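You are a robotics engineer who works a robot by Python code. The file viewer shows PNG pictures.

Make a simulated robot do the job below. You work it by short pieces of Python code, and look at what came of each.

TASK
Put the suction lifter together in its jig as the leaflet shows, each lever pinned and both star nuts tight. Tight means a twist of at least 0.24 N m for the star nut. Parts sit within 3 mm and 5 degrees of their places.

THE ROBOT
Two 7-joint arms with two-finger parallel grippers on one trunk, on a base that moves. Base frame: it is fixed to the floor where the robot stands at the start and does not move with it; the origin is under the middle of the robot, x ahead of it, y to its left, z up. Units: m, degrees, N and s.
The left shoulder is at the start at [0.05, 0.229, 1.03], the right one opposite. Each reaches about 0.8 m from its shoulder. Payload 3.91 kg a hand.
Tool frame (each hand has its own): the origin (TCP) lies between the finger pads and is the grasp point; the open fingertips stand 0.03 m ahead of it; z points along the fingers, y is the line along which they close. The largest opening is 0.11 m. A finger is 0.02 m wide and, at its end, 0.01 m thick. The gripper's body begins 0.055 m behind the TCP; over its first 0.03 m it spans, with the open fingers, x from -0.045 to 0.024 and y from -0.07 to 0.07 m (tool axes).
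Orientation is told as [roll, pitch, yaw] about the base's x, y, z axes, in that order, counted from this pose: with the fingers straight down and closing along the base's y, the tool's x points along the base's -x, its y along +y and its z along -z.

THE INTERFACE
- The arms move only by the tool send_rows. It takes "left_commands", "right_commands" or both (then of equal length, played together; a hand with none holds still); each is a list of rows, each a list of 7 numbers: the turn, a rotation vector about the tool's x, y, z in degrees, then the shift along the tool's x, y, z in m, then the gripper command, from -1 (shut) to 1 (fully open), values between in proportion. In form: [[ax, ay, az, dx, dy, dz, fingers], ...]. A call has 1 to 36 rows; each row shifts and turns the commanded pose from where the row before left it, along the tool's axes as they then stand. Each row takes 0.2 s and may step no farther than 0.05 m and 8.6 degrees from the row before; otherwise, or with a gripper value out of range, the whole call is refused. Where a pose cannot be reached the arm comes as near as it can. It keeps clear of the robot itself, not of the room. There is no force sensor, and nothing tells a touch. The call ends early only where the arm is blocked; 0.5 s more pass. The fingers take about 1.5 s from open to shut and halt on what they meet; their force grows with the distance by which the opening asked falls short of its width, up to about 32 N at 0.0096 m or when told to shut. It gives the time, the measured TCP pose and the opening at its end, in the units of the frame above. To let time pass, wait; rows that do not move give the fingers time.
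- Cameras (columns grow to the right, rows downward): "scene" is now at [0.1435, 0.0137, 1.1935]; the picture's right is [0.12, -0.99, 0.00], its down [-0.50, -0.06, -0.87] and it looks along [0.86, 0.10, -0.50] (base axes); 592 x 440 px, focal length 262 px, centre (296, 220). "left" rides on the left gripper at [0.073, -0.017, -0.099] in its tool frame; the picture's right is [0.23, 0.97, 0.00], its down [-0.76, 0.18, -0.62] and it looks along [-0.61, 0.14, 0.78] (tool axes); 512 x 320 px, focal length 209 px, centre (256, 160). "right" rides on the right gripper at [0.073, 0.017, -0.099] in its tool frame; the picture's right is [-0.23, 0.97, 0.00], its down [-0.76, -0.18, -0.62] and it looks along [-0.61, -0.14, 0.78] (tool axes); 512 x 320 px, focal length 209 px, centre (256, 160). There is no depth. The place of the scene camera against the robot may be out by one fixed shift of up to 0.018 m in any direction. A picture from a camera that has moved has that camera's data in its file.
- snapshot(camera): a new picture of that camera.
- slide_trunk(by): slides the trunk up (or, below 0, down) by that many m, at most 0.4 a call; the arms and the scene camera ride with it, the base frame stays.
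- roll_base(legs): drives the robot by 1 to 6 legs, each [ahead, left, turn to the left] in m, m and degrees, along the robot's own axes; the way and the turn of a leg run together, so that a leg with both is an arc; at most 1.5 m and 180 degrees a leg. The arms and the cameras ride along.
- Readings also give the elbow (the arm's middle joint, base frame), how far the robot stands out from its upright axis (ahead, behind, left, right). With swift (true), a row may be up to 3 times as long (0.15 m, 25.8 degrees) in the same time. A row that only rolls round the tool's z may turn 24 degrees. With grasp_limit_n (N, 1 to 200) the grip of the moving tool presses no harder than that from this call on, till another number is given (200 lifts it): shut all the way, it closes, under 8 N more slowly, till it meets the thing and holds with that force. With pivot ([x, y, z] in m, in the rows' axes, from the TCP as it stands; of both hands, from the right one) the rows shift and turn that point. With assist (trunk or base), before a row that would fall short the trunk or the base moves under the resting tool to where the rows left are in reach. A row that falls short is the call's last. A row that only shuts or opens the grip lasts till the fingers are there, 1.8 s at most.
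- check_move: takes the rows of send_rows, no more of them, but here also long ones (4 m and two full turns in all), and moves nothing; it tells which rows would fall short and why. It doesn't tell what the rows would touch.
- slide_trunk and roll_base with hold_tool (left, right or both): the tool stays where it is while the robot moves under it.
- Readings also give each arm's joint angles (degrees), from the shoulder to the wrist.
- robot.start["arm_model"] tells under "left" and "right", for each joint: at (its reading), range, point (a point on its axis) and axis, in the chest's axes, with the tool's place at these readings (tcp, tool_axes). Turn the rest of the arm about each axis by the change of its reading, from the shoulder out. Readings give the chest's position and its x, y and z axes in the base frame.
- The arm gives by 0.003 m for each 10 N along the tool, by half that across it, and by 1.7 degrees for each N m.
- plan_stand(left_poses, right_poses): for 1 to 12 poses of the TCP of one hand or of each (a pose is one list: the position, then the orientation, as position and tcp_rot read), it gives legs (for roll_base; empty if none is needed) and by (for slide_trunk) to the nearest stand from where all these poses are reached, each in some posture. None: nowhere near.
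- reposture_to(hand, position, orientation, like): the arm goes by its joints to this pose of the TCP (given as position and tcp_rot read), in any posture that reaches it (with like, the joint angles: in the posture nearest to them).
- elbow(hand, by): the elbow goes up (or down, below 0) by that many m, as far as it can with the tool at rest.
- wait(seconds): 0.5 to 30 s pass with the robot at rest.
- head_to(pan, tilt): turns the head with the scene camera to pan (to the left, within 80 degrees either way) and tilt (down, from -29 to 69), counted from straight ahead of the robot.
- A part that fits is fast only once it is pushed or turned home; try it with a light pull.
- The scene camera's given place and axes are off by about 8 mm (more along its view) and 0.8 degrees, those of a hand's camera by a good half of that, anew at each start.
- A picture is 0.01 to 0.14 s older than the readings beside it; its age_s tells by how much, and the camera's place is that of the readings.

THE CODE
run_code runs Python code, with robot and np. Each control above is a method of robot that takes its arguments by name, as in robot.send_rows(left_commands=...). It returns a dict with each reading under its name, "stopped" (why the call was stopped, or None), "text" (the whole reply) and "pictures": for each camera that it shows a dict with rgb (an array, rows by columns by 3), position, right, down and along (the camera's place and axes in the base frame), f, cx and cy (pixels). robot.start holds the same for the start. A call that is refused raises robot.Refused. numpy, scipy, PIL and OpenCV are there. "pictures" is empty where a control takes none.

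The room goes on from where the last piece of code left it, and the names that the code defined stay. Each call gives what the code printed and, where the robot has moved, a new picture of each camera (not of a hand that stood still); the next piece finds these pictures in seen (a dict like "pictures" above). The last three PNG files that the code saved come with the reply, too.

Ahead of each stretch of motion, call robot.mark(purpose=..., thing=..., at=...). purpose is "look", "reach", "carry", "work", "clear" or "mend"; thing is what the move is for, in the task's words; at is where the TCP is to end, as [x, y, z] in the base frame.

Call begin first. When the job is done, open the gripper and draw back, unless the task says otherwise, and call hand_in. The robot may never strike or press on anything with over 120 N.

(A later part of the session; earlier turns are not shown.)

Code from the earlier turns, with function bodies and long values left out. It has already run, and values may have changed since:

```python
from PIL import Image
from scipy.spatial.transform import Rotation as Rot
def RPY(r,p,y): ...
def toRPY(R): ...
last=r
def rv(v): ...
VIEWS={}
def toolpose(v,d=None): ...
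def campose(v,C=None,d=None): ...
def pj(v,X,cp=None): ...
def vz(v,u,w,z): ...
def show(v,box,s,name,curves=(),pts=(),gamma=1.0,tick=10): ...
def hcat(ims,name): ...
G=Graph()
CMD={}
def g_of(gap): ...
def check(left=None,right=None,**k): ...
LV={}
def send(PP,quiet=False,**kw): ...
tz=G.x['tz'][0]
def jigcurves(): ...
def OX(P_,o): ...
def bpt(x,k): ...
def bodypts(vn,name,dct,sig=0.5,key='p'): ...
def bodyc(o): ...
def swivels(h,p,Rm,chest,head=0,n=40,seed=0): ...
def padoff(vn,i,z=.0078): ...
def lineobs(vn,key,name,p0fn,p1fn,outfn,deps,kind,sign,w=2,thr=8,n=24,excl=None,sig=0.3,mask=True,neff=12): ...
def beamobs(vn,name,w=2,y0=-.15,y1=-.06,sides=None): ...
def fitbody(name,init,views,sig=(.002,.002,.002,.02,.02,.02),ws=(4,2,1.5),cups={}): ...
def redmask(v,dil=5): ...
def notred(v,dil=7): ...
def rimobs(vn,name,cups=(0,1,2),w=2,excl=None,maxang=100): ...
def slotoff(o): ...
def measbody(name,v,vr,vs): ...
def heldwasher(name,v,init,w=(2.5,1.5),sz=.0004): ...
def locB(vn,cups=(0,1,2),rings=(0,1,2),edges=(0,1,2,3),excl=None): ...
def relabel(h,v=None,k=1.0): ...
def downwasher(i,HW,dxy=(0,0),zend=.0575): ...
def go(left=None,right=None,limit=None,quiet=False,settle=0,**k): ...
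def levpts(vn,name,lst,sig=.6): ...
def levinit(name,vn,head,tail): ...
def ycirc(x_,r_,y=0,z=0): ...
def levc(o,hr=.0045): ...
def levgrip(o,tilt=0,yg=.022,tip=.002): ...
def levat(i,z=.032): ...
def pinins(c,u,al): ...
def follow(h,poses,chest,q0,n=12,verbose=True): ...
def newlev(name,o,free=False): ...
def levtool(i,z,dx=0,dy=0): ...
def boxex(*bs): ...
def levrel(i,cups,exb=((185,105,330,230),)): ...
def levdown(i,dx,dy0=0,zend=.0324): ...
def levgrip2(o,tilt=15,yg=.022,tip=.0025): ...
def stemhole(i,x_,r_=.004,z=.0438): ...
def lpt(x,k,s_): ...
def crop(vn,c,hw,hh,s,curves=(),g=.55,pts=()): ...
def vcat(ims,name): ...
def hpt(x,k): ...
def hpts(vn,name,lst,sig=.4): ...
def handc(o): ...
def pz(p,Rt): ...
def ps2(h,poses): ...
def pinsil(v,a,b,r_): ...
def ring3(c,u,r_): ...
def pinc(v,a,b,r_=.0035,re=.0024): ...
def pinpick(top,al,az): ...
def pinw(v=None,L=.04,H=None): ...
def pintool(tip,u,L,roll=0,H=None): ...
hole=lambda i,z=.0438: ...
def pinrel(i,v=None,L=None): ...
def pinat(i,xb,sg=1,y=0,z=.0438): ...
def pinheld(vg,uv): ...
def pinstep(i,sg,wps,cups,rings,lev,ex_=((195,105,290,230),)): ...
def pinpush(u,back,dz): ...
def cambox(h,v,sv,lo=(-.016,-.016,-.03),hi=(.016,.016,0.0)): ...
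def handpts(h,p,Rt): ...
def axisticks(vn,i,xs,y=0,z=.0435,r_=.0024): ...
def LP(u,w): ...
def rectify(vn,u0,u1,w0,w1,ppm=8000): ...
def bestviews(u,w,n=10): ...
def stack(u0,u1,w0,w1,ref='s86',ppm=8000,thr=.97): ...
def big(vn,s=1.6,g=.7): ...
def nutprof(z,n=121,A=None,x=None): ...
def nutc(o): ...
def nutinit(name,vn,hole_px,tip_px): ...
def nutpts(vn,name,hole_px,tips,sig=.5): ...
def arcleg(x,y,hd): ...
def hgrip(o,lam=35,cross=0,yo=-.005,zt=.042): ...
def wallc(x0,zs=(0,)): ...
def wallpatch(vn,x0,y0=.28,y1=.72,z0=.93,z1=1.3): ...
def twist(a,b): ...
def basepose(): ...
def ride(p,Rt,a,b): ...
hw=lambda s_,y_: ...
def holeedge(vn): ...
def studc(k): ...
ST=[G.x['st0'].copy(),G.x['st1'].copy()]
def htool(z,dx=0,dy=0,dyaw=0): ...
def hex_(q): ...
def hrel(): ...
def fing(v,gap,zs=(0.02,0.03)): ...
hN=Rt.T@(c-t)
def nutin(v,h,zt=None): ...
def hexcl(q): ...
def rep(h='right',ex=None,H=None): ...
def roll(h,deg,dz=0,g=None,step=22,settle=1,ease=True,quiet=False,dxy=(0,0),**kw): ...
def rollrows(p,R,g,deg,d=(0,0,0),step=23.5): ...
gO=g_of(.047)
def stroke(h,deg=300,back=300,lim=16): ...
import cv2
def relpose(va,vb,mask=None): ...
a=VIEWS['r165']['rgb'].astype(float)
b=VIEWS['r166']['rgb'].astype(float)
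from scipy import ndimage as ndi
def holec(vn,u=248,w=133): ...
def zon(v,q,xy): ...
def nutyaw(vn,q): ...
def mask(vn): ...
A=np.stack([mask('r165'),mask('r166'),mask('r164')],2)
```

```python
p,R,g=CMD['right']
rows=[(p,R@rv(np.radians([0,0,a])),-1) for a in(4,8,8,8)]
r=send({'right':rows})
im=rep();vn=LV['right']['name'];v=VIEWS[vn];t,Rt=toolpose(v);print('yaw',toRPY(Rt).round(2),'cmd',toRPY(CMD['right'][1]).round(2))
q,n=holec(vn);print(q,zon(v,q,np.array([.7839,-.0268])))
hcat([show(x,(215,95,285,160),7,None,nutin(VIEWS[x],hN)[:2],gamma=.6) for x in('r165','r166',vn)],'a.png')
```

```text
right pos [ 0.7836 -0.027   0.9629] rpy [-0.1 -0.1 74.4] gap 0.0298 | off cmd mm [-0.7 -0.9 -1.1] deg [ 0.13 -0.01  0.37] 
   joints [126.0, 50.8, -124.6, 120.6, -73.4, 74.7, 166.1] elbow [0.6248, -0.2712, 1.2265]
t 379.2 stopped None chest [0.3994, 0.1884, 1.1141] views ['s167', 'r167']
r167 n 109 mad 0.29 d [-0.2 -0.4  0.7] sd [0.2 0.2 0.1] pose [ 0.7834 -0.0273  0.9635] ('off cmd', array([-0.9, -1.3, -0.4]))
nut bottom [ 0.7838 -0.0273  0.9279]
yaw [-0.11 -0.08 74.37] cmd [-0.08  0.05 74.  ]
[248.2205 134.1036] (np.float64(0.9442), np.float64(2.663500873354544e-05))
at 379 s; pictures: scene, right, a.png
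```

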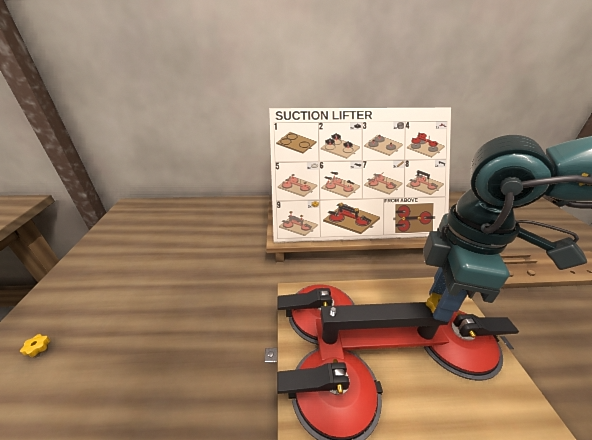

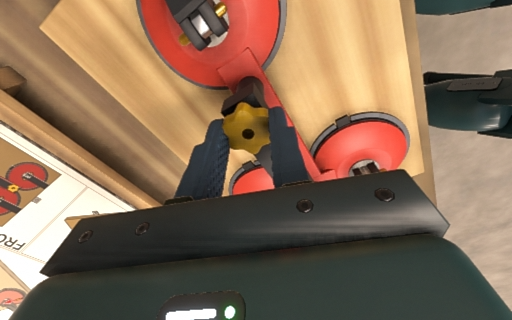

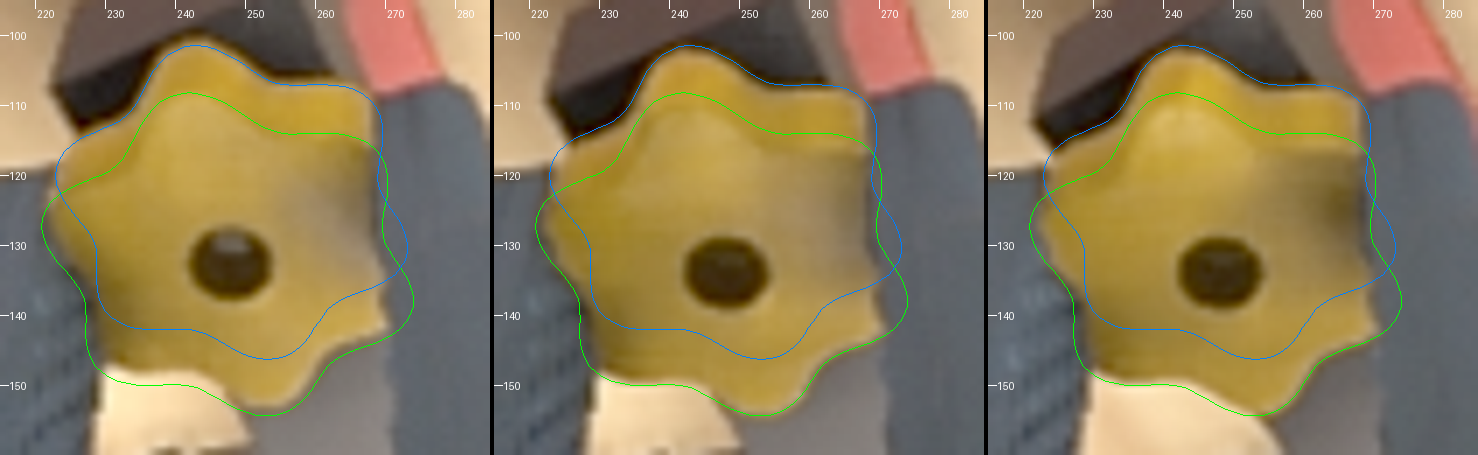

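```python
def lag(h):
    t,Rt=toolpose(LV[h]);return np.degrees(Rot.from_matrix(Rt@CMD[h][1].T).as_rotvec())[2]
def feel(h,back=300,chunks=(100,100,100),lim=16,gap0=.0298,ex=None,H=None,xy=(.7839,-.0268),hc=(248,133)):
    ims=[]
    for i,deg in enumerate(chunks):
        p,R,g=CMD[h];rows=[]
        if i==0 and back:
            rows=[(p,R,gO)]+rollrows(p,R,gO,-back);p,R,_=rows[-1];rows+=[(p,R,gO),(p,R,-1)]
        rows+=rollrows(p,R,-1,deg,(0,0,-.00125*deg/360),step=20);rows+=[rows[-1]]
        r=send({h:rows},grasp_limit_n=lim);ims.append(rep(h,ex,H).resize((480,480)))
        vn=LV[h]['name'];q,n=holec(vn,*hc);print('   lag %.2f'%lag(h),'gap',r[h+'_finger_gap'],'top z',zon(VIEWS[vn],q,np.array(xy))[0])
        if abs(r[h+'_finger_gap']-gap0)>.0003 or lag(h)>.7: print('resists');break
    hcat(ims,'a.png');return r
r=feel('right')
```

```text
right pos [ 0.7836 -0.0267  0.9634] rpy [ -0.1  -0.  -85.7] gap 0.0305 | off cmd mm [-0.8 -0.6 -0.3] deg [0.06 0.21 0.31] 
   joints [115.3, 54.2, -111.1, 120.3, -77.3, 82.8, -32.1] elbow [0.6294, -0.2832, 1.1895]
t 386.1 stopped None chest [0.3996, 0.1887, 1.1114] views ['s168', 'r168']
r168 n 53 mad 0.20 d [ 0.3  0.1 -0. ] sd [0.2 0.2 0.1] pose [ 0.7839 -0.0266  0.9634] ('off cmd', array([-0.5, -0.5, -0.3]))
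nut bottom [ 0.7835 -0.0267  0.9277]
   lag 0.28 gap 0.0305 top z 0.9433
resists
at 387 s; pictures: scene, right, a.png
```

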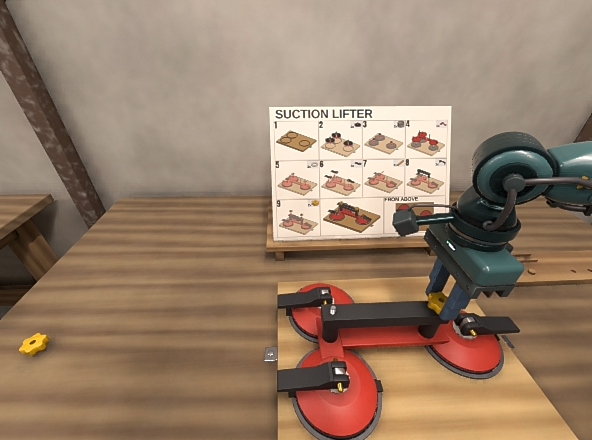

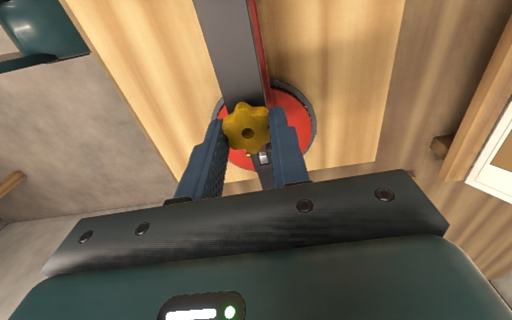

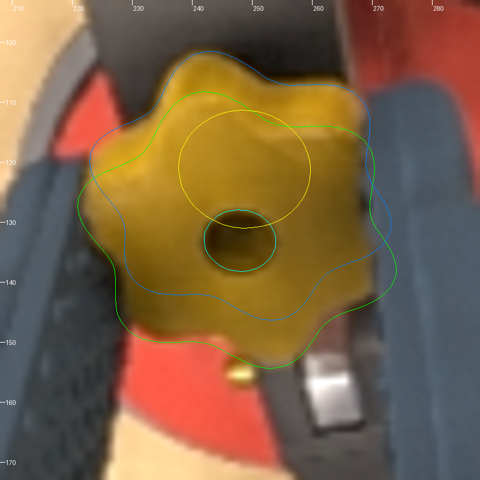

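```python
def inch(h,deg,lim=None,ex=None,H=None,n=3):
    p,R,g=CMD[h]
    rows=[(p,R@rv(np.radians([0,0,deg*s])),-1) for s in list(np.arange(1,n+1)/n)+[1,1]]
    r=send({h:rows},**({'grasp_limit_n':lim} if lim else {}));im=rep(h,ex,H)
    print('   lag %.2f'%lag(h),'gap',r[h+'_finger_gap']);return r,im
r,im=inch('right',12)
vn=LV['right']['name']
hcat([show(x,(215,95,285,160),7,None,nutin(VIEWS[x],hN)[:2],gamma=.6) for x in('r165','r168',vn)],'a.png')
```

```text
right pos [ 0.7832 -0.0259  0.9633] rpy [  0.   -0.2 -97.7] gap 0.0325 | off cmd mm [-1.2  0.1 -0.4] deg [-0.1   0.05  0.3 ] 
   joints [115.4, 54.1, -111.2, 120.4, -77.5, 82.7, -19.9] elbow [0.6294, -0.2832, 1.1895]
t 387.9 stopped None chest [0.3996, 0.1886, 1.1114] views ['s169', 'r169']
r169 n 80 mad 0.31 d [0.6 0.8 0.5] sd [0.2 0.2 0.1] pose [ 0.7838 -0.0251  0.9637] ('off cmd', array([-0.6,  1. ,  0.1]))
nut bottom [ 0.7836 -0.0253  0.9281]
   lag 0.24 gap 0.0325
at 388 s; pictures: scene, right, a.png
```

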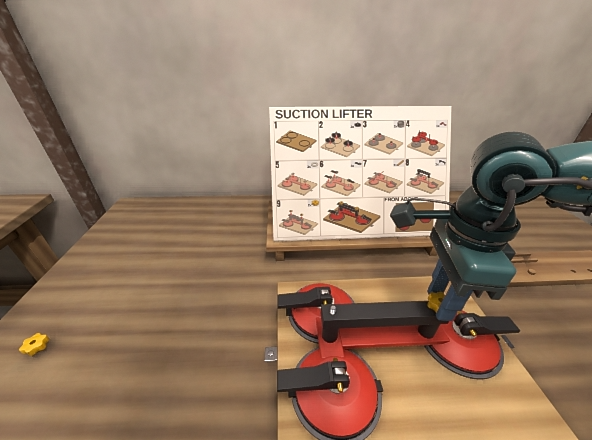

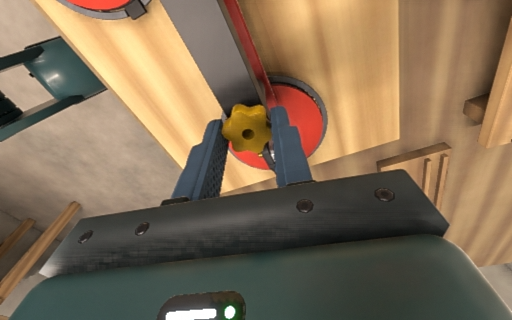

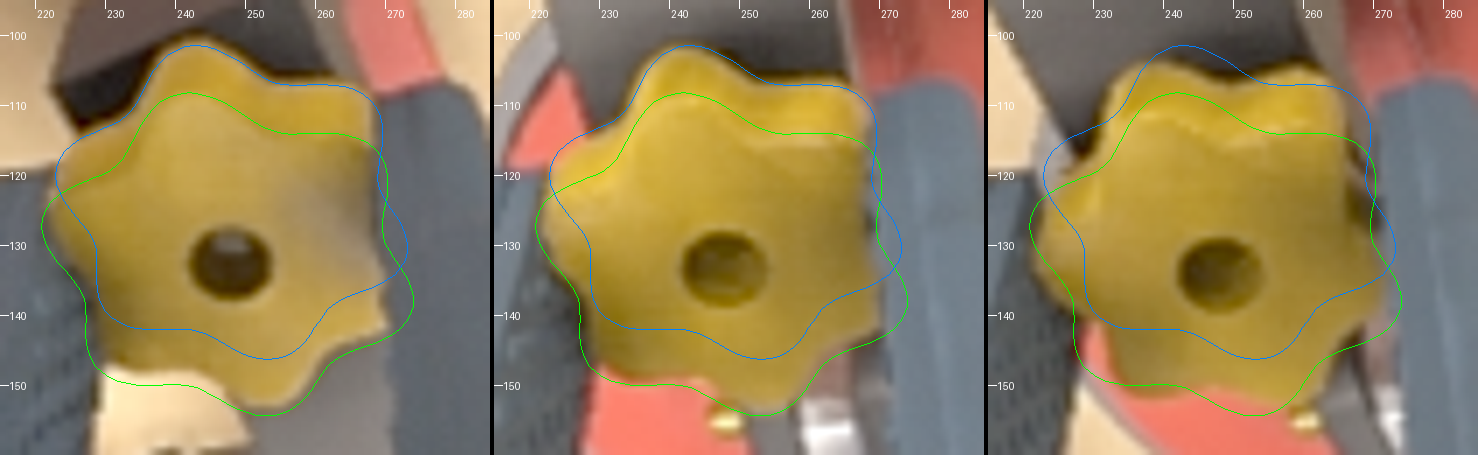

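```python
def nutw(xy,ztop,a,k=(0,4)):
    o=np.array([xy[0],xy[1],0,0,0,np.radians(a)])
    P=lambda z:OX(nutprof(z)*[.975,.975,1],o)
    return [(P(ztop),k[0]),(P(ztop-.010),k[1])]
def nutfit(vn,a0,ztop=.9435,hc=(248,133),rng=12):
    """angle of the nut from the edge strength along its top outline and the near lower outline"""
    v=VIEWS[vn];q,n=holec(vn,*hc);c=vz(v,q[0],q[1],ztop);a=v['rgb'].astype(float)
    Y=ndi.gaussian_filter((np.minimum(a[...,0],a[...,1]*1.25)-a[...,2])/(a.sum(2)+30),.5)
    A=np.linspace(0,2*np.pi,181);out=[]
    cam=campose(v)[0];dirc=np.arctan2(*(cam-c)[1::-1])
    for ang_ in np.arange(a0-rng,a0+rng+.1,.25):
        s=0
        for z,side in((ztop,-1),(ztop-.010,1)):
            sel=np.cos(A+np.radians(ang_)-dirc)*side>.55
            o=np.array([c[0],c[1],0,0,0,np.radians(ang_)])
            vals=[]
            for k in(.93,1.02):
                P=pj(v,OX(nutprof(z,A=A[sel])*[k,k,1],o));vals.append(ndi.map_coordinates(Y,[P[:,1]-.5,P[:,0]-.5],order=1))
            s+=(vals[0]-vals[1]).mean()
        out.append((s,ang_))
    return max(out)[1],c
ims=[]
for vn,a0 in(('r165',82),('r167',74),('r168',-84),('r169',-84)):
    a_,c_=nutfit(vn,a0,{'r165':.9452}.get(vn,.944));print(vn,'hand',toRPY(toolpose(VIEWS[vn])[1])[2].round(2),'nut',a_)
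    ims.append(show(vn,(215,95,285,160),5.5,None,nutw(c_,c_[2],a_),gamma=.6))
hcat(ims,'a.png')
```

```text
r165 hand 81.97 nut 89.5
r167 hand 74.37 nut 82.0
r168 hand -85.72 nut -78.25
r169 hand -97.76 nut -77.0
at 388 s; pictures: a.png
```

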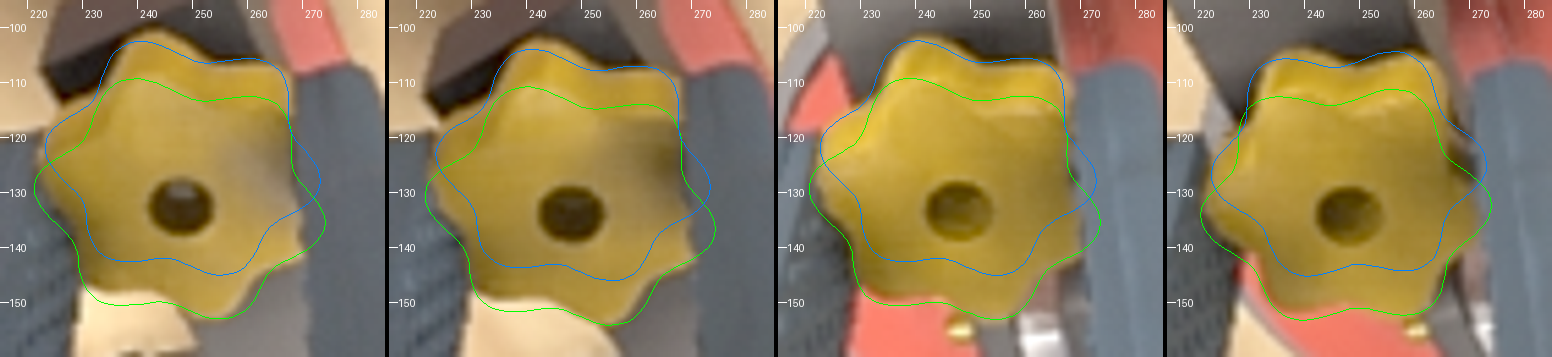

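```python
from scipy.optimize import least_squares
def nutfit(vn,a0,ztop=.9435,hc=(248,133),half=15,zs=.010):
    v=VIEWS[vn];q,n=holec(vn,*hc);c=vz(v,q[0],q[1],ztop);a=v['rgb'].astype(float)
    Y=ndi.gaussian_filter((a[...,0]+a[...,1])/2-a[...,2],.4)
    cam=campose(v)[0];dirc=np.arctan2(*(cam-c)[1::-1]);cb=np.array([c[0],c[1],ztop-zs])
    phi=dirc+np.radians(np.arange(-52,53,3));rr=np.arange(.0115,.0215,.0001);pts=[]
    for f in phi:
        P=pj(v,cb+np.outer(rr,[np.cos(f),np.sin(f),0]));y=ndi.map_coordinates(Y,[P[:,1]-.5,P[:,0]-.5],order=3)
        g=-np.gradient(ndi.gaussian_filter1d(y,4));i=g.argmax()
        if g[i]>.8 and 3<i<len(rr)-4: pts.append((f,rr[i]))
    f,r_=np.array(pts).T
    res=lambda x:(x[1]+x[2]*np.cos(6*(f-np.radians(x[0])))+x[3]*np.sin(f-dirc)-r_)*1000
    s=min((least_squares(res,[a0+k,.016,.0018,0],loss='soft_l1',f_scale=.2,x_scale=[1,.001,.001,.001],bounds=([a0-35,.014,.001,-.002],[a0+35,.018,.003,.002])) for k in(-15,0,15)),key=lambda s:s.cost)
    return s.x[0],c,len(f),np.median(abs(s.fun))
ims=[]
for vn,a0 in(('r165',82),('r167',74),('r168',-84),('r169',-84)):
    a_,c_,n,m=nutfit(vn,a0,{'r165':.9452}.get(vn,.944));print(vn,'hand',toRPY(toolpose(VIEWS[vn])[1])[2].round(2),'nut %.1f'%a_,n,m)
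    ims.append(show(vn,(215,95,285,160),5.5,None,nutw(c_,c_[2],a_),gamma=.6))
hcat(ims,'a.png')
```

```text
r165 hand 81.97 nut 82.2 35 0.16312002407545267
r167 hand 74.37 nut 76.0 35 0.13475412170243367
r168 hand -85.72 nut -83.7 35 0.09807482163328926
r169 hand -97.76 nut -84.9 35 0.14415978845639527
at 388 s; pictures: a.png
```

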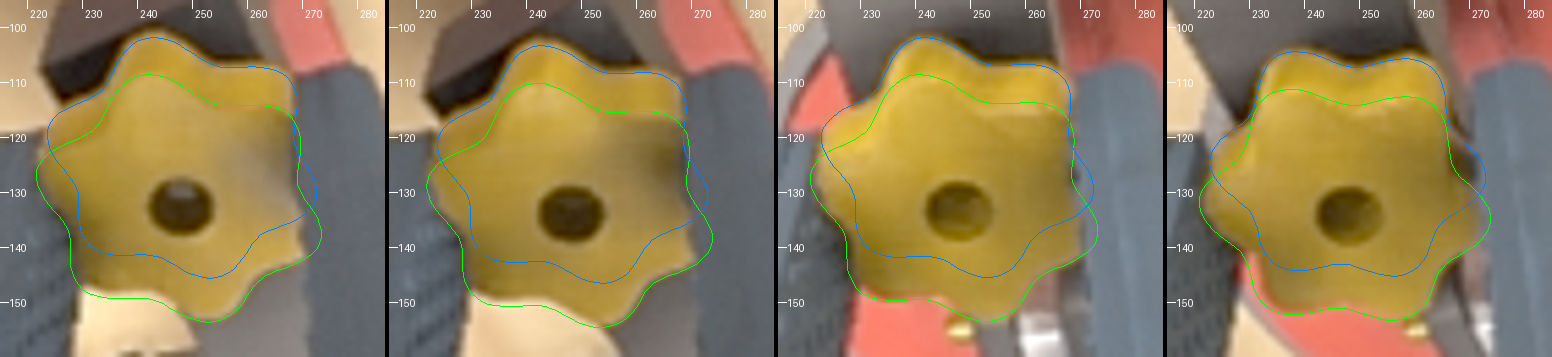

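```python
p,R,g=CMD['right'];g1=g_of(.041)
R1=R@rv(np.radians([0,0,-13.5]));p1=p+[0,0,-.0005]
rows=[(p,R,g1),(p1,R1,g1),(p1,R1,g1),(p1,R1,-1),(p1,R1,-1)]+[(p1,R1@rv(np.radians([0,0,a])),-1) for a in(5,10,15,15,15)]
r=send({'right':rows},grasp_limit_n=200)
def nrep(h='right',ex=None,H=None,hc=(248,133),ztop=.9435):
    rep(h,ex,H);vn=LV[h]['name'];hy=toRPY(toolpose(VIEWS[vn])[1])[2]
    a_,c_,n,m=nutfit(vn,hy+12,ztop,hc);print('   hand %.2f lag %.2f nut %.1f (rel %.1f)'%(hy,lag(h),a_,a_-hy),'gap',last[h+'_finger_gap'],n,round(m,2))
    return show(vn,(hc[0]-35,hc[1]-38,hc[0]+35,hc[1]+27),7,None,nutw(c_,c_[2],a_),gamma=.6)
nrep().save('a.png')
```

```text
right pos [ 0.7843 -0.0264  0.962 ] rpy [ -0.2  -0.1 -98.4] gap 0.0293 | off cmd mm [-0.  -0.3 -1.1] deg [0.02 0.26 1.12] 
   joints [114.8, 54.1, -111.2, 120.4, -77.8, 82.5, -19.2] elbow [0.63, -0.2827, 1.1912]
t 391.1 stopped None chest [0.4006, 0.1886, 1.1132] views ['s170', 'r170']
r170 n 82 mad 0.35 d [-0.4  1.   0.8] sd [0.2 0.2 0.1] pose [ 0.784  -0.0253  0.9627] ('off cmd', array([-0.4,  0.8, -0.4]))
nut bottom [ 0.7836 -0.0254  0.9271]
   hand -98.55 lag 0.95 nut -99.8 (rel -1.3) gap 0.0293 35 0.15
at 391 s; pictures: scene, right, a.png
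```

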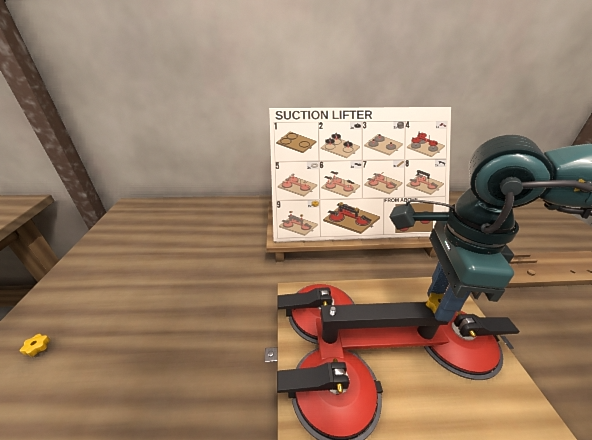

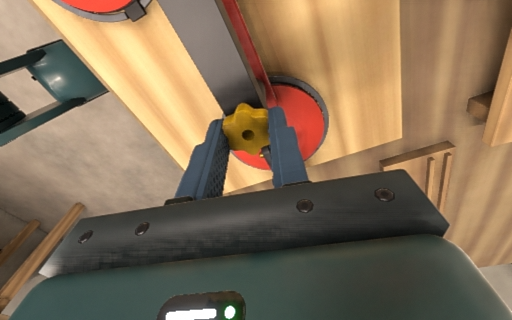

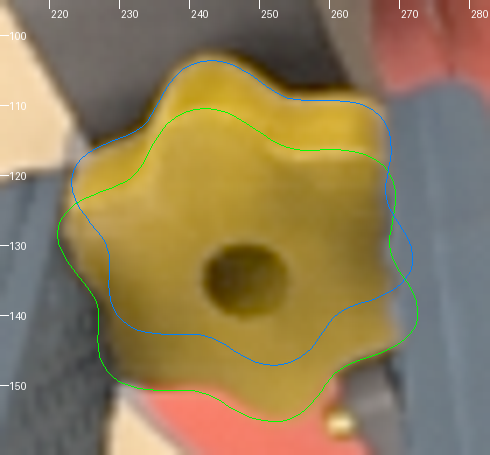

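```python
p,R,g=CMD['right']
r=send({'right':[(p,R@rv(np.radians([0,0,a])),-1) for a in(3,6,6,6)]})
nrep().save('a.png')
```

```text
right pos [ 0.7841 -0.0259  0.9627] rpy [  -0.1   -0.1 -104.3] gap 0.0293 | off cmd mm [-0.3  0.2 -0.4] deg [-0.    0.18  1.24] 
   joints [114.9, 54.1, -111.2, 120.4, -77.8, 82.4, -13.4] elbow [0.63, -0.2827, 1.1912]
t 392.1 stopped None chest [0.4006, 0.1886, 1.1132] views ['s171', 'r171']
r171 n 96 mad 0.37 d [-0.1  0.7  0. ] sd [0.2 0.2 0.1] pose [ 0.784  -0.0252  0.9628] ('off cmd', array([-0.4,  0.8, -0.4]))
nut bottom [ 0.7836 -0.0253  0.9271]
   hand -104.38 lag 1.12 nut -105.3 (rel -1.0) gap 0.0293 35 0.16
at 393 s; pictures: scene, right, a.png
```

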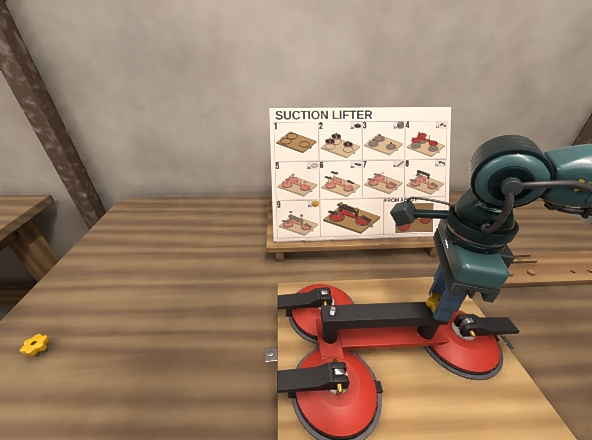

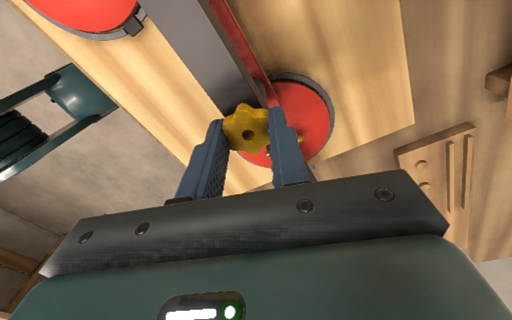

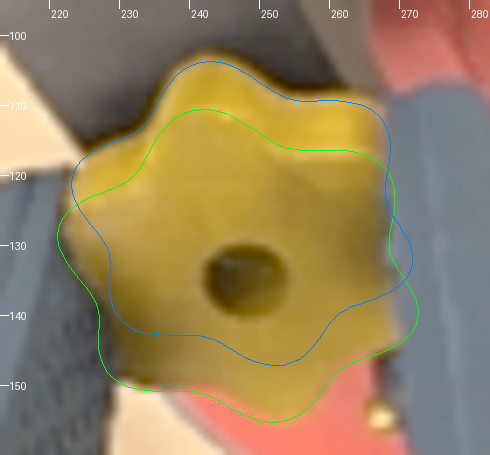

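```python
p,R,g=CMD['right']
pR=np.array([.72,-.27,1.02])
pl,Rl,gl=CMD['left'];print(toRPY(Rl),gl)
RL=RPY(0,0,258);pL=np.array([G.x['NL'][0],G.x['NL'][1],tz+.0355])
WL=[(pL+[0,0,.045],RL,gl),(pL,RL,gl,.02)]
robot.mark(purpose='clear',thing='star nut',at=[float(x) for x in p+[0,0,.045]])
r=send({'right':[(p,R,gO),(p+[0,0,.008],R,gO),(p+[0,0,.025],R,gO),(p+[0,0,.045],R,gO)]},quiet=True)
WR=[(np.array([.76,-.10,1.025]),R,gO),(pR,R,gO)]
check(left=WL,right=WR)
```

```text
[   0.1855    0.1759 -102.3702] -0.054545454545454564
8 rows: every row is in reach
at 394 s; pictures: scene, right
```

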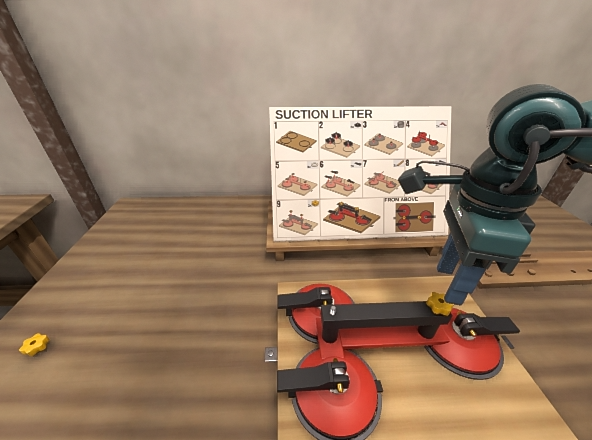

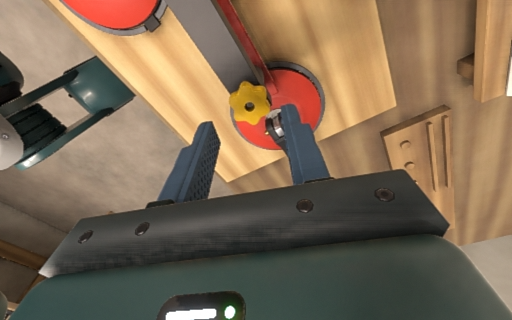

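```python
robot.mark(purpose='reach',thing='star nut',at=[float(x) for x in pL])
WR=[(np.array([.745,-.23,1.02]),R,gO)]
r=go(left=WL,right=WR,settle=2)
vn=LV['left']['name'];v=VIEWS[vn];t,Rt=toolpose(v)
crop(vn,G.x['NL'][:3]+[0,0,.016],55,45,9,nutc(G.x['NL'])+fing(v,r['left_finger_gap']),g=.9).save('a.png')
```

```text
left pos [0.7853 0.6308 0.855 ] rpy [   0.1   -0.  -101.8] gap 0.0517 | off cmd mm [ 1.8  0.6 -0.1] deg [-0.04 -0.12  0.19] 
   joints [67.1, 83.7, -77.6, 105.6, -95.2, 80.7, 100.4] elbow [0.5027, 0.7246, 1.0957]
right pos [ 0.7464 -0.2298  1.0201] rpy [  -0.1    0.  -105.4] gap 0.0464 | off cmd mm [1.4 0.2 0.1] deg [0.11 0.14 0.09] 
   joints [125.4, 86.5, -107.6, 113.8, -80.7, 105.4, -46.5] elbow [0.4832, -0.3471, 1.1303]
t 396.1 stopped None chest [0.3998, 0.1894, 1.1111] views ['s173', 'l173', 'r173']
at 396 s; pictures: scene, right, left, a.png
```

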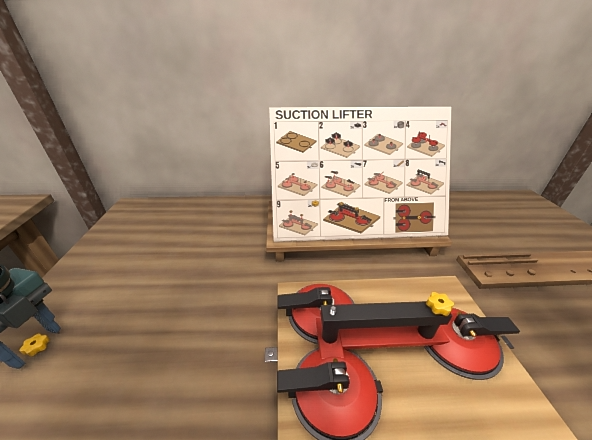

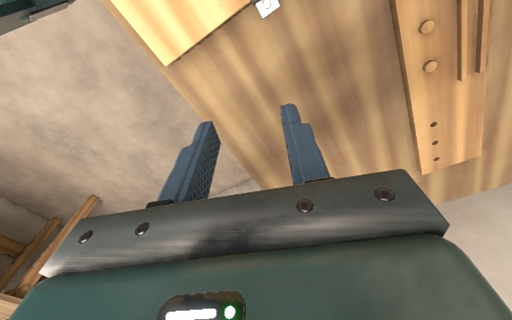

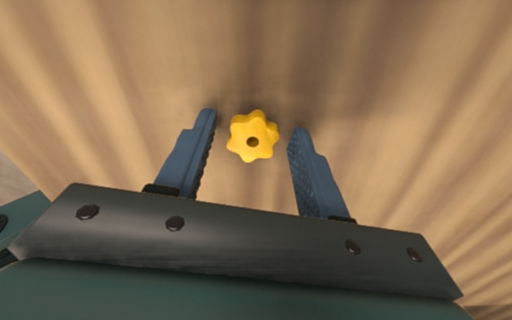

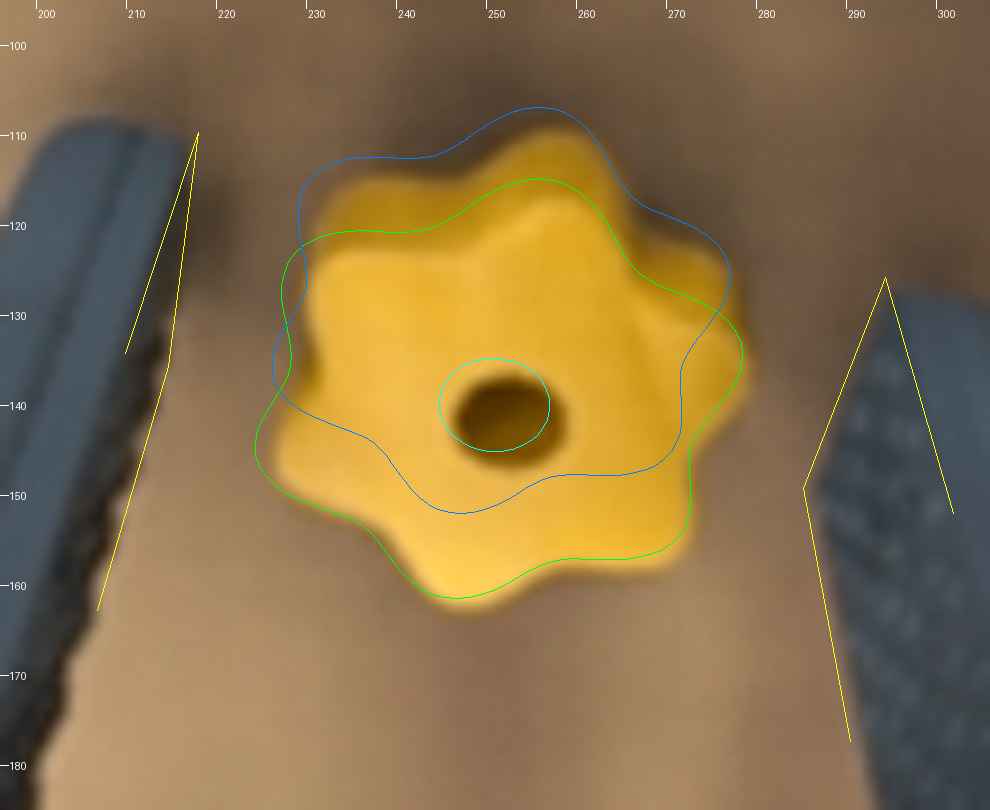

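```python
q,n=holec(vn,253,142);print(q)
c=vz(v,q[0],q[1],tz+.0162);print(c,'in tool',Rt.T@(c-t))
a_,c_,n,m=nutfit(vn,258,tz+.0162,(253,142));print(a_,toRPY(Rt),n,m)
```

```text
[252.5118 141.7266]
[0.7845 0.629  0.8358] in tool [-0.002  -0.0004  0.0192]
257.2671204719825 [   0.1252   -0.0184 -101.8074] 35 0.198612555518278
at 396 s; pictures: none, as the robot has not moved
```

```python
p=CMD['left'][0]+CMD['left'][1]@np.array([-.0019,-.0003,0]);R=RPY(0,0,257.6)
r=send({'left':[(p,R,g_of(.045)),(p,R,-1),(p,R,-1),(p,R,-1)]},grasp_limit_n=25)
vn=LV['left']['name'];v=VIEWS[vn];t,Rt=toolpose(v)
q,n=holec(vn,253,140);c=vz(v,q[0],q[1],tz+.0162);hL=Rt.T@(c-t);print(q,hL)
crop(vn,c,45,40,10,nutin(v,hL)+fing(v,r['left_finger_gap']),g=.9).save('a.png')
pl=CMD['left'][0].copy();RS0=RPY(0,0,255)
pA0=np.array([ST[0][0],ST[0][1],1.025])
WL=[(pl+[0,0,.03],R,-1,.02),(np.array([.78,.42,1.0]),R,-1),(pA0,RS0,-1)]
check(left=WL)
```

```text
left pos [0.7826 0.6282 0.8551] rpy [   0.    -0.  -102.2] gap 0.0295 | off cmd mm [-0.2 -0.3  0. ] deg [-0.03 -0.02  0.21] 
   joints [67.0, 83.8, -77.6, 106.2, -95.3, 80.6, 100.6] elbow [0.5012, 0.7273, 1.0938]
t 397.6 stopped None chest [0.3998, 0.1894, 1.1111] views ['s174', 'l174']
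[254.1594 138.5865] [0.0006 0.0001 0.0193]
17 rows: every row is in reach
at 398 s; pictures: scene, left, a.png
```

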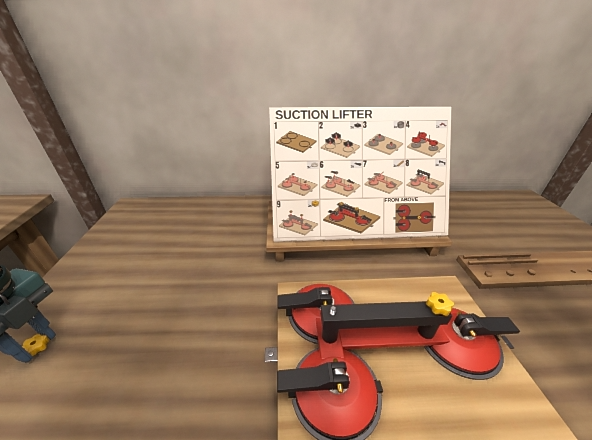

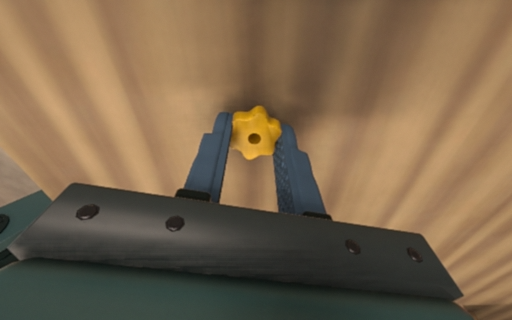

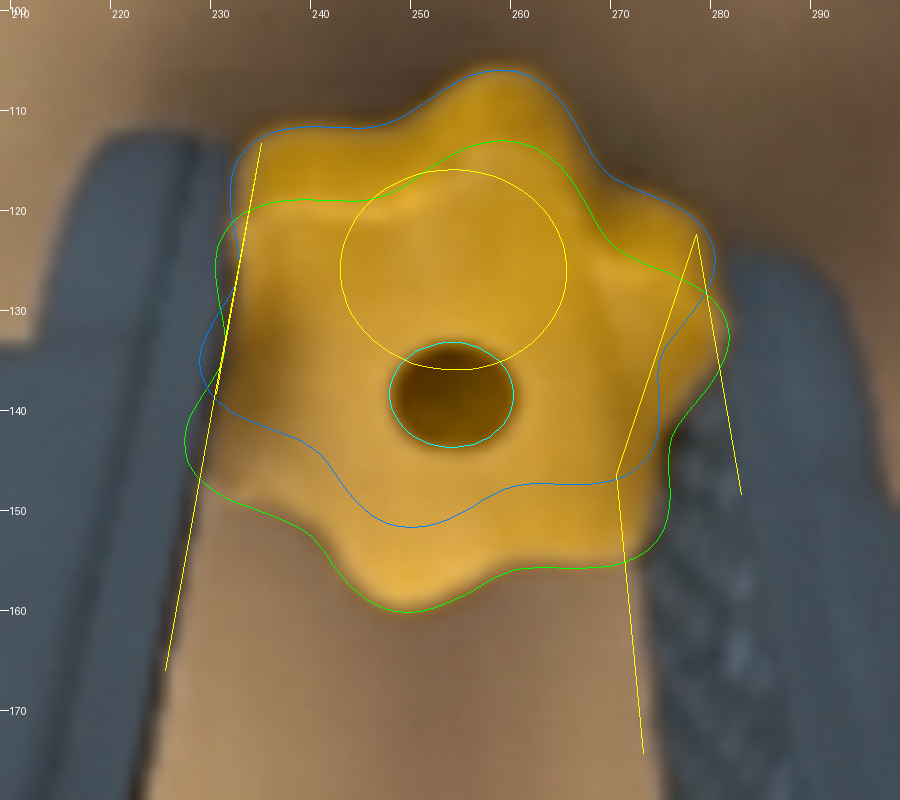

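```python
RS0=RPY(0,0,257.6)
WL=[(pl+[0,0,.03],R,-1,.02),(np.array([.78,.42,1.0]),R,-1),(pA0,RS0,-1)]
robot.mark(purpose='carry',thing='star nut',at=[float(ST[0][0]),float(ST[0][1]),0.969])
r=go(left=WL,settle=2)
print([l for l in r['text'].split('\n') if 'allow' in l])
vn=LV['left']['name'];v=VIEWS[vn];t,Rt=toolpose(v)
a=crop(vn,ST[0],22,22,11,studc(0),g=.7);c_=crop(vn,t+Rt@hL,33,33,7.33,nutin(v,hL),g=.9)
hcat([a,c_],'a.png')
```

```text
left pos [0.7774 0.1334 1.0269] rpy [   0.1    0.  -102.1] gap 0.0295 | off cmd mm [ 1.2 -0.4  1.9] deg [ 0.01 -0.07  0.28] 
   joints [101.6, 6.2, -83.1, 93.9, -77.9, 97.2, 167.3] elbow [0.7552, 0.4276, 1.1749]
t 401.5 stopped None chest [0.4006, 0.189, 1.1117] views ['s175', 'l175']
["left joints allow a turn about the tool's z of: [340.0, -50.0]"]
at 402 s; pictures: scene, left, a.png
```

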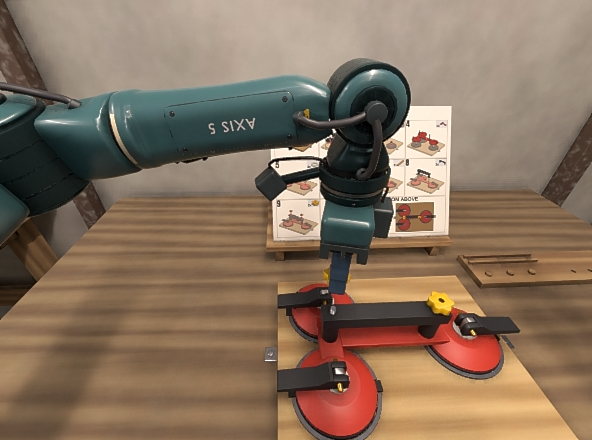

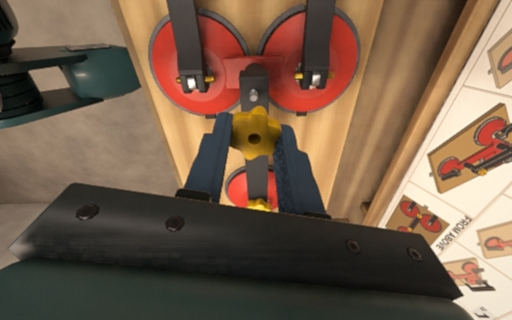

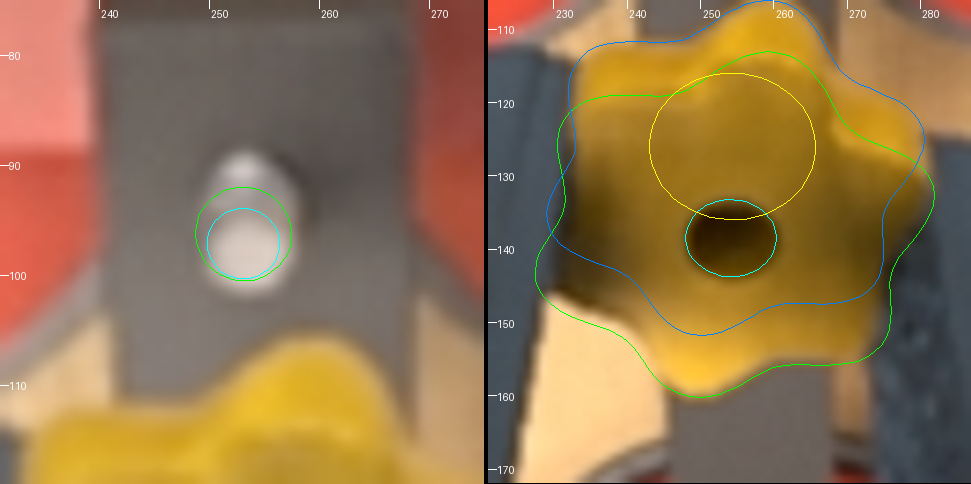

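```python
def lexcl(q): return (q[:,1]>183+(q[:,0]-70)*0.145-10)|((q[:,0]>180)&(q[:,0]<335)&(q[:,1]>100))
locB(vn,excl=lexcl);t,Rt=toolpose(v)
S0=vz(v,253.5,98.4,ST[0][2]);print('stud',S0,'nut bottom',t+Rt@(hL+[0,0,.016]),'cmd',CMD['left'][0])
show(vn,(130,0,390,150),5,'a.png',jigcurves()+handc(G.x['HJ'])+studc(0),gamma=.7)
```

```text
l175 n 133 mad 0.29 d [-0.2  0.5 -0.5] sd [0.2 0.2 0.1] pose [0.7772 0.1339 1.0264] ('off cmd', array([1. , 0.2, 1.4]))
stud [0.7764 0.1334 0.9379] nut bottom [0.7775 0.1345 0.991 ] cmd [0.7762 0.1337 1.025 ]
at 402 s; pictures: a.png
```

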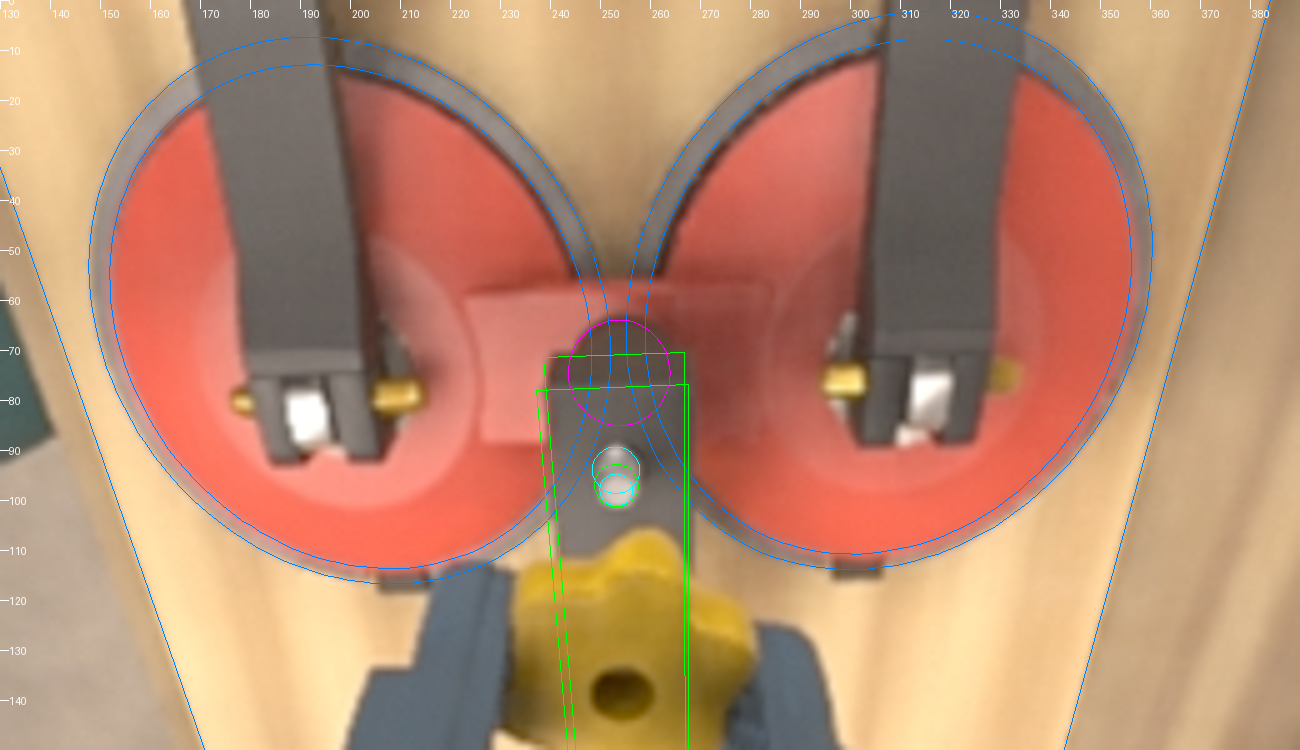

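```python
pB0=np.array([.7762-.0008,.1337-.0009,.9755])
r=go(left=[(pB0,RS0,-1,.02)],settle=2)
rep('left',lexcl,hL).save('a.png')
```

```text
left pos [0.7757 0.1336 0.9758] rpy [   0.1    0.1 -102.2] gap 0.0295 | off cmd mm [0.3 0.8 0.3] deg [ 0.05 -0.08  0.22] 
   joints [97.1, 6.7, -87.3, 96.5, -82.6, 92.7, 168.2] elbow [0.7576, 0.4339, 1.152]
t 402.8 stopped None chest [0.4006, 0.189, 1.1117] views ['s176', 'l176']
l176 n 128 mad 0.29 d [0.8 0.5 0.3] sd [0.2 0.1 0.1] pose [0.7765 0.1341 0.9761] ('off cmd', array([1.1, 1.3, 0.6]))
nut bottom [0.7768 0.1347 0.9408]
at 403 s; pictures: scene, left, a.png
```

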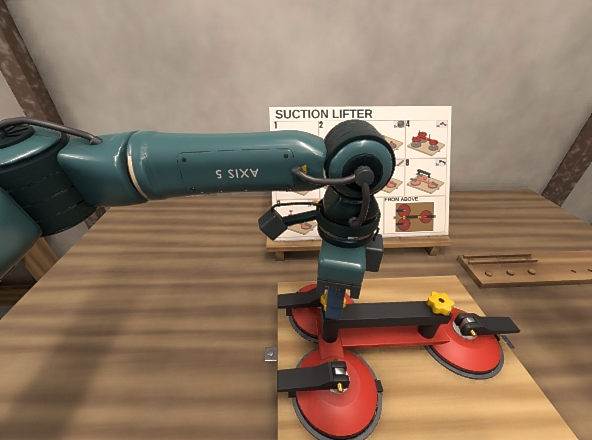

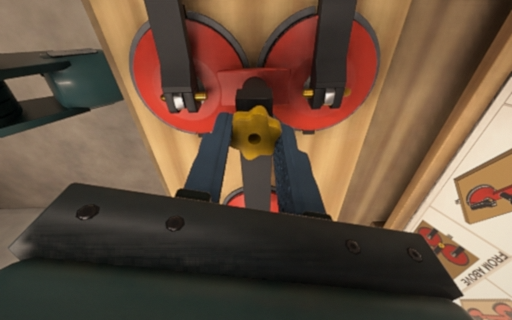

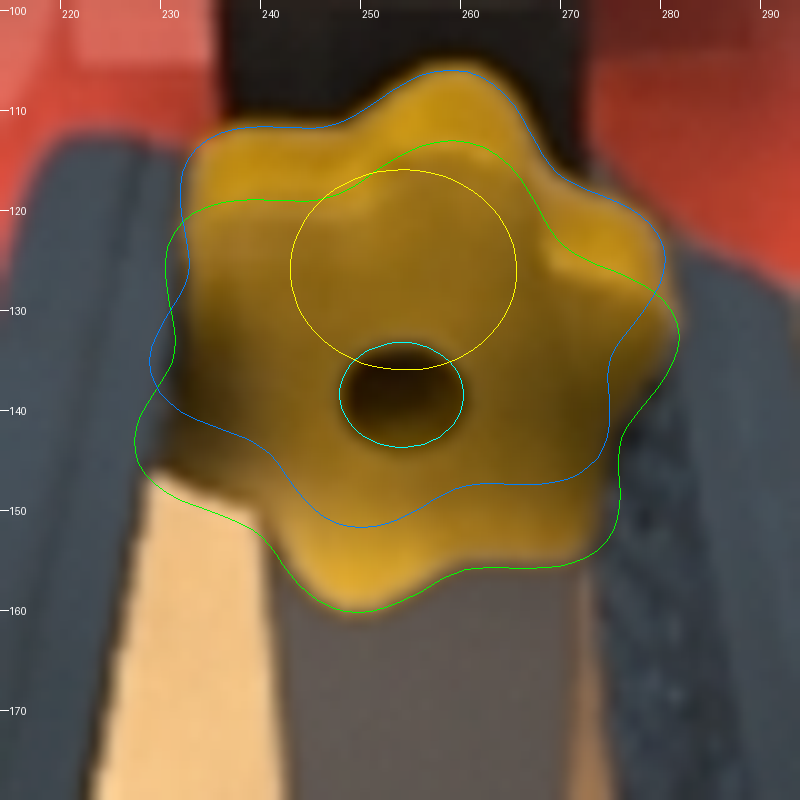

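```python
pC0=pB0+[-.0004,-.0011,0]
r=send({'left':[(pC0+[0,0,z],RS0,-1) for z in(-.001,-.0035,-.0065,-.009,-.009,-.009)]})
rep('left',lexcl,hL).save('a.png')
```

```text
left pos [0.7763 0.1313 0.9674] rpy [   0.1    0.  -102.2] gap 0.0295 | off cmd mm [ 1.3 -0.4  0.9] deg [ 0.01 -0.08  0.21] 
   joints [96.4, 6.4, -88.1, 96.6, -83.5, 91.9, 168.4] elbow [0.7626, 0.4298, 1.1462]
t 404.1 stopped None chest [0.4004, 0.1892, 1.1118] views ['s177', 'l177']
l177 n 126 mad 0.20 d [-0.3  1.3  0.3] sd [0.2 0.1 0.1] pose [0.7759 0.1327 0.9677] ('off cmd', array([0.9, 1. , 1.2]))
nut bottom [0.7763 0.1332 0.9324]
at 405 s; pictures: scene, left, a.png
```

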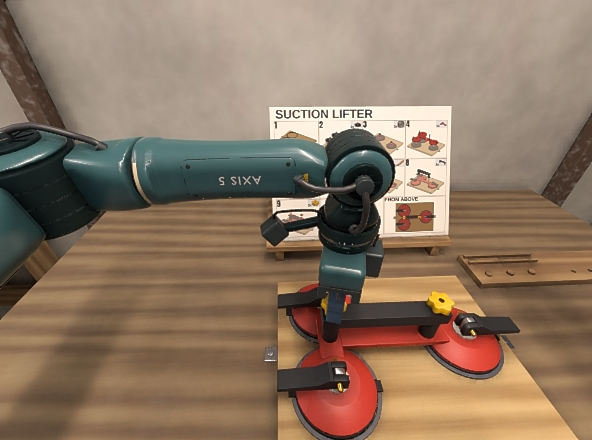

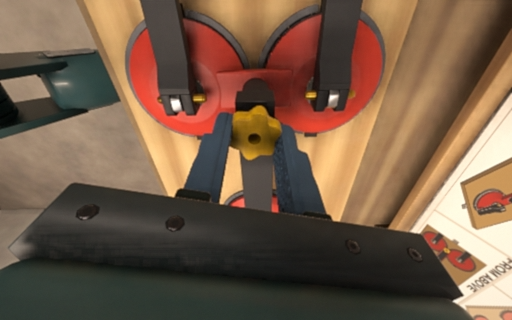

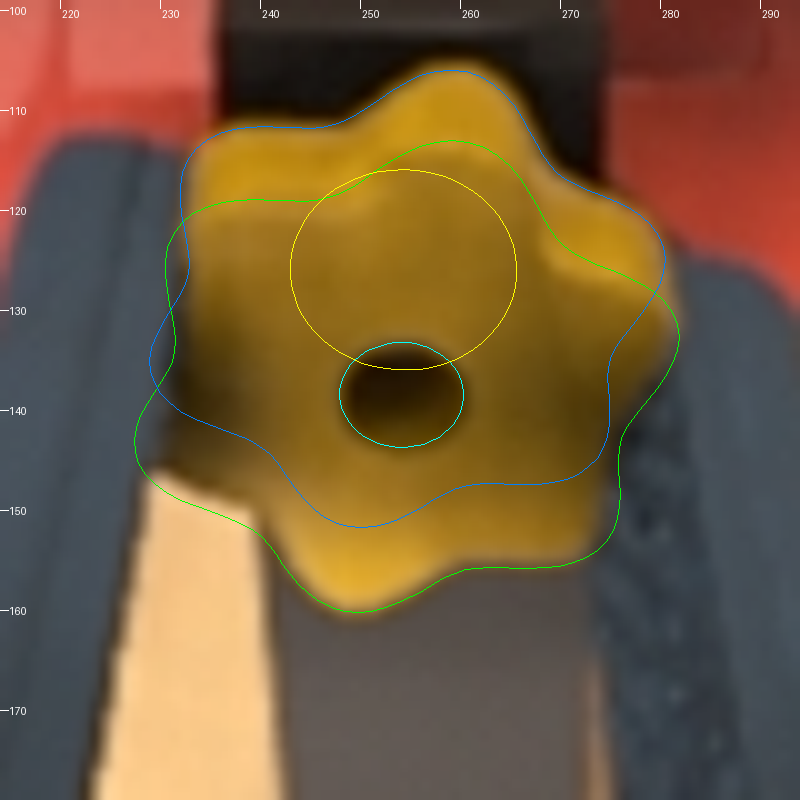

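```python
p,R,g=CMD['left'];h2=np.array([hL[0],hL[1],0]);c0=p+R@h2
rows=[(p+[0,0,-.0015],R,-1)]+[(q_-R_@h2,R_,-1) for q_,R_,_ in rollrows(c0+[0,0,-.0015],R,-1,325,(0,0,-.0011),step=21)];rows+=[rows[-1]]
robot.mark(purpose='work',thing='star nut',at=[float(ST[0][0]),float(ST[0][1]),0.9625])
r=send({'left':rows})
print([l for l in r['text'].split('\n') if 'allow' in l])
rep('left',lexcl,hL).save('a.png')
```

```text
left pos [0.7768 0.1316 0.9671] rpy [  0.2  -0.1 -67.1] gap 0.0295 | off cmd mm [1.5 0.  3.2] deg [-0.01 -0.2   0.35] 
   joints [91.0, 6.0, -82.8, 96.5, -88.3, 97.2, -156.2] elbow [0.7586, 0.4259, 1.1177]
t 408.5 stopped None chest [0.4004, 0.1892, 1.1117] views ['s178', 'l178']
["left joints allow a turn about the tool's z of: [10.0, -330.0]"]
l178 n 108 mad 0.37 d [-0.6  0.5 -0.7] sd [0.2 0.1 0.1] pose [0.7762 0.1321 0.9663] ('off cmd', array([0.9, 0.5, 2.4]))
nut bottom [0.7763 0.1328 0.931 ]
at 409 s; pictures: scene, left, a.png
```

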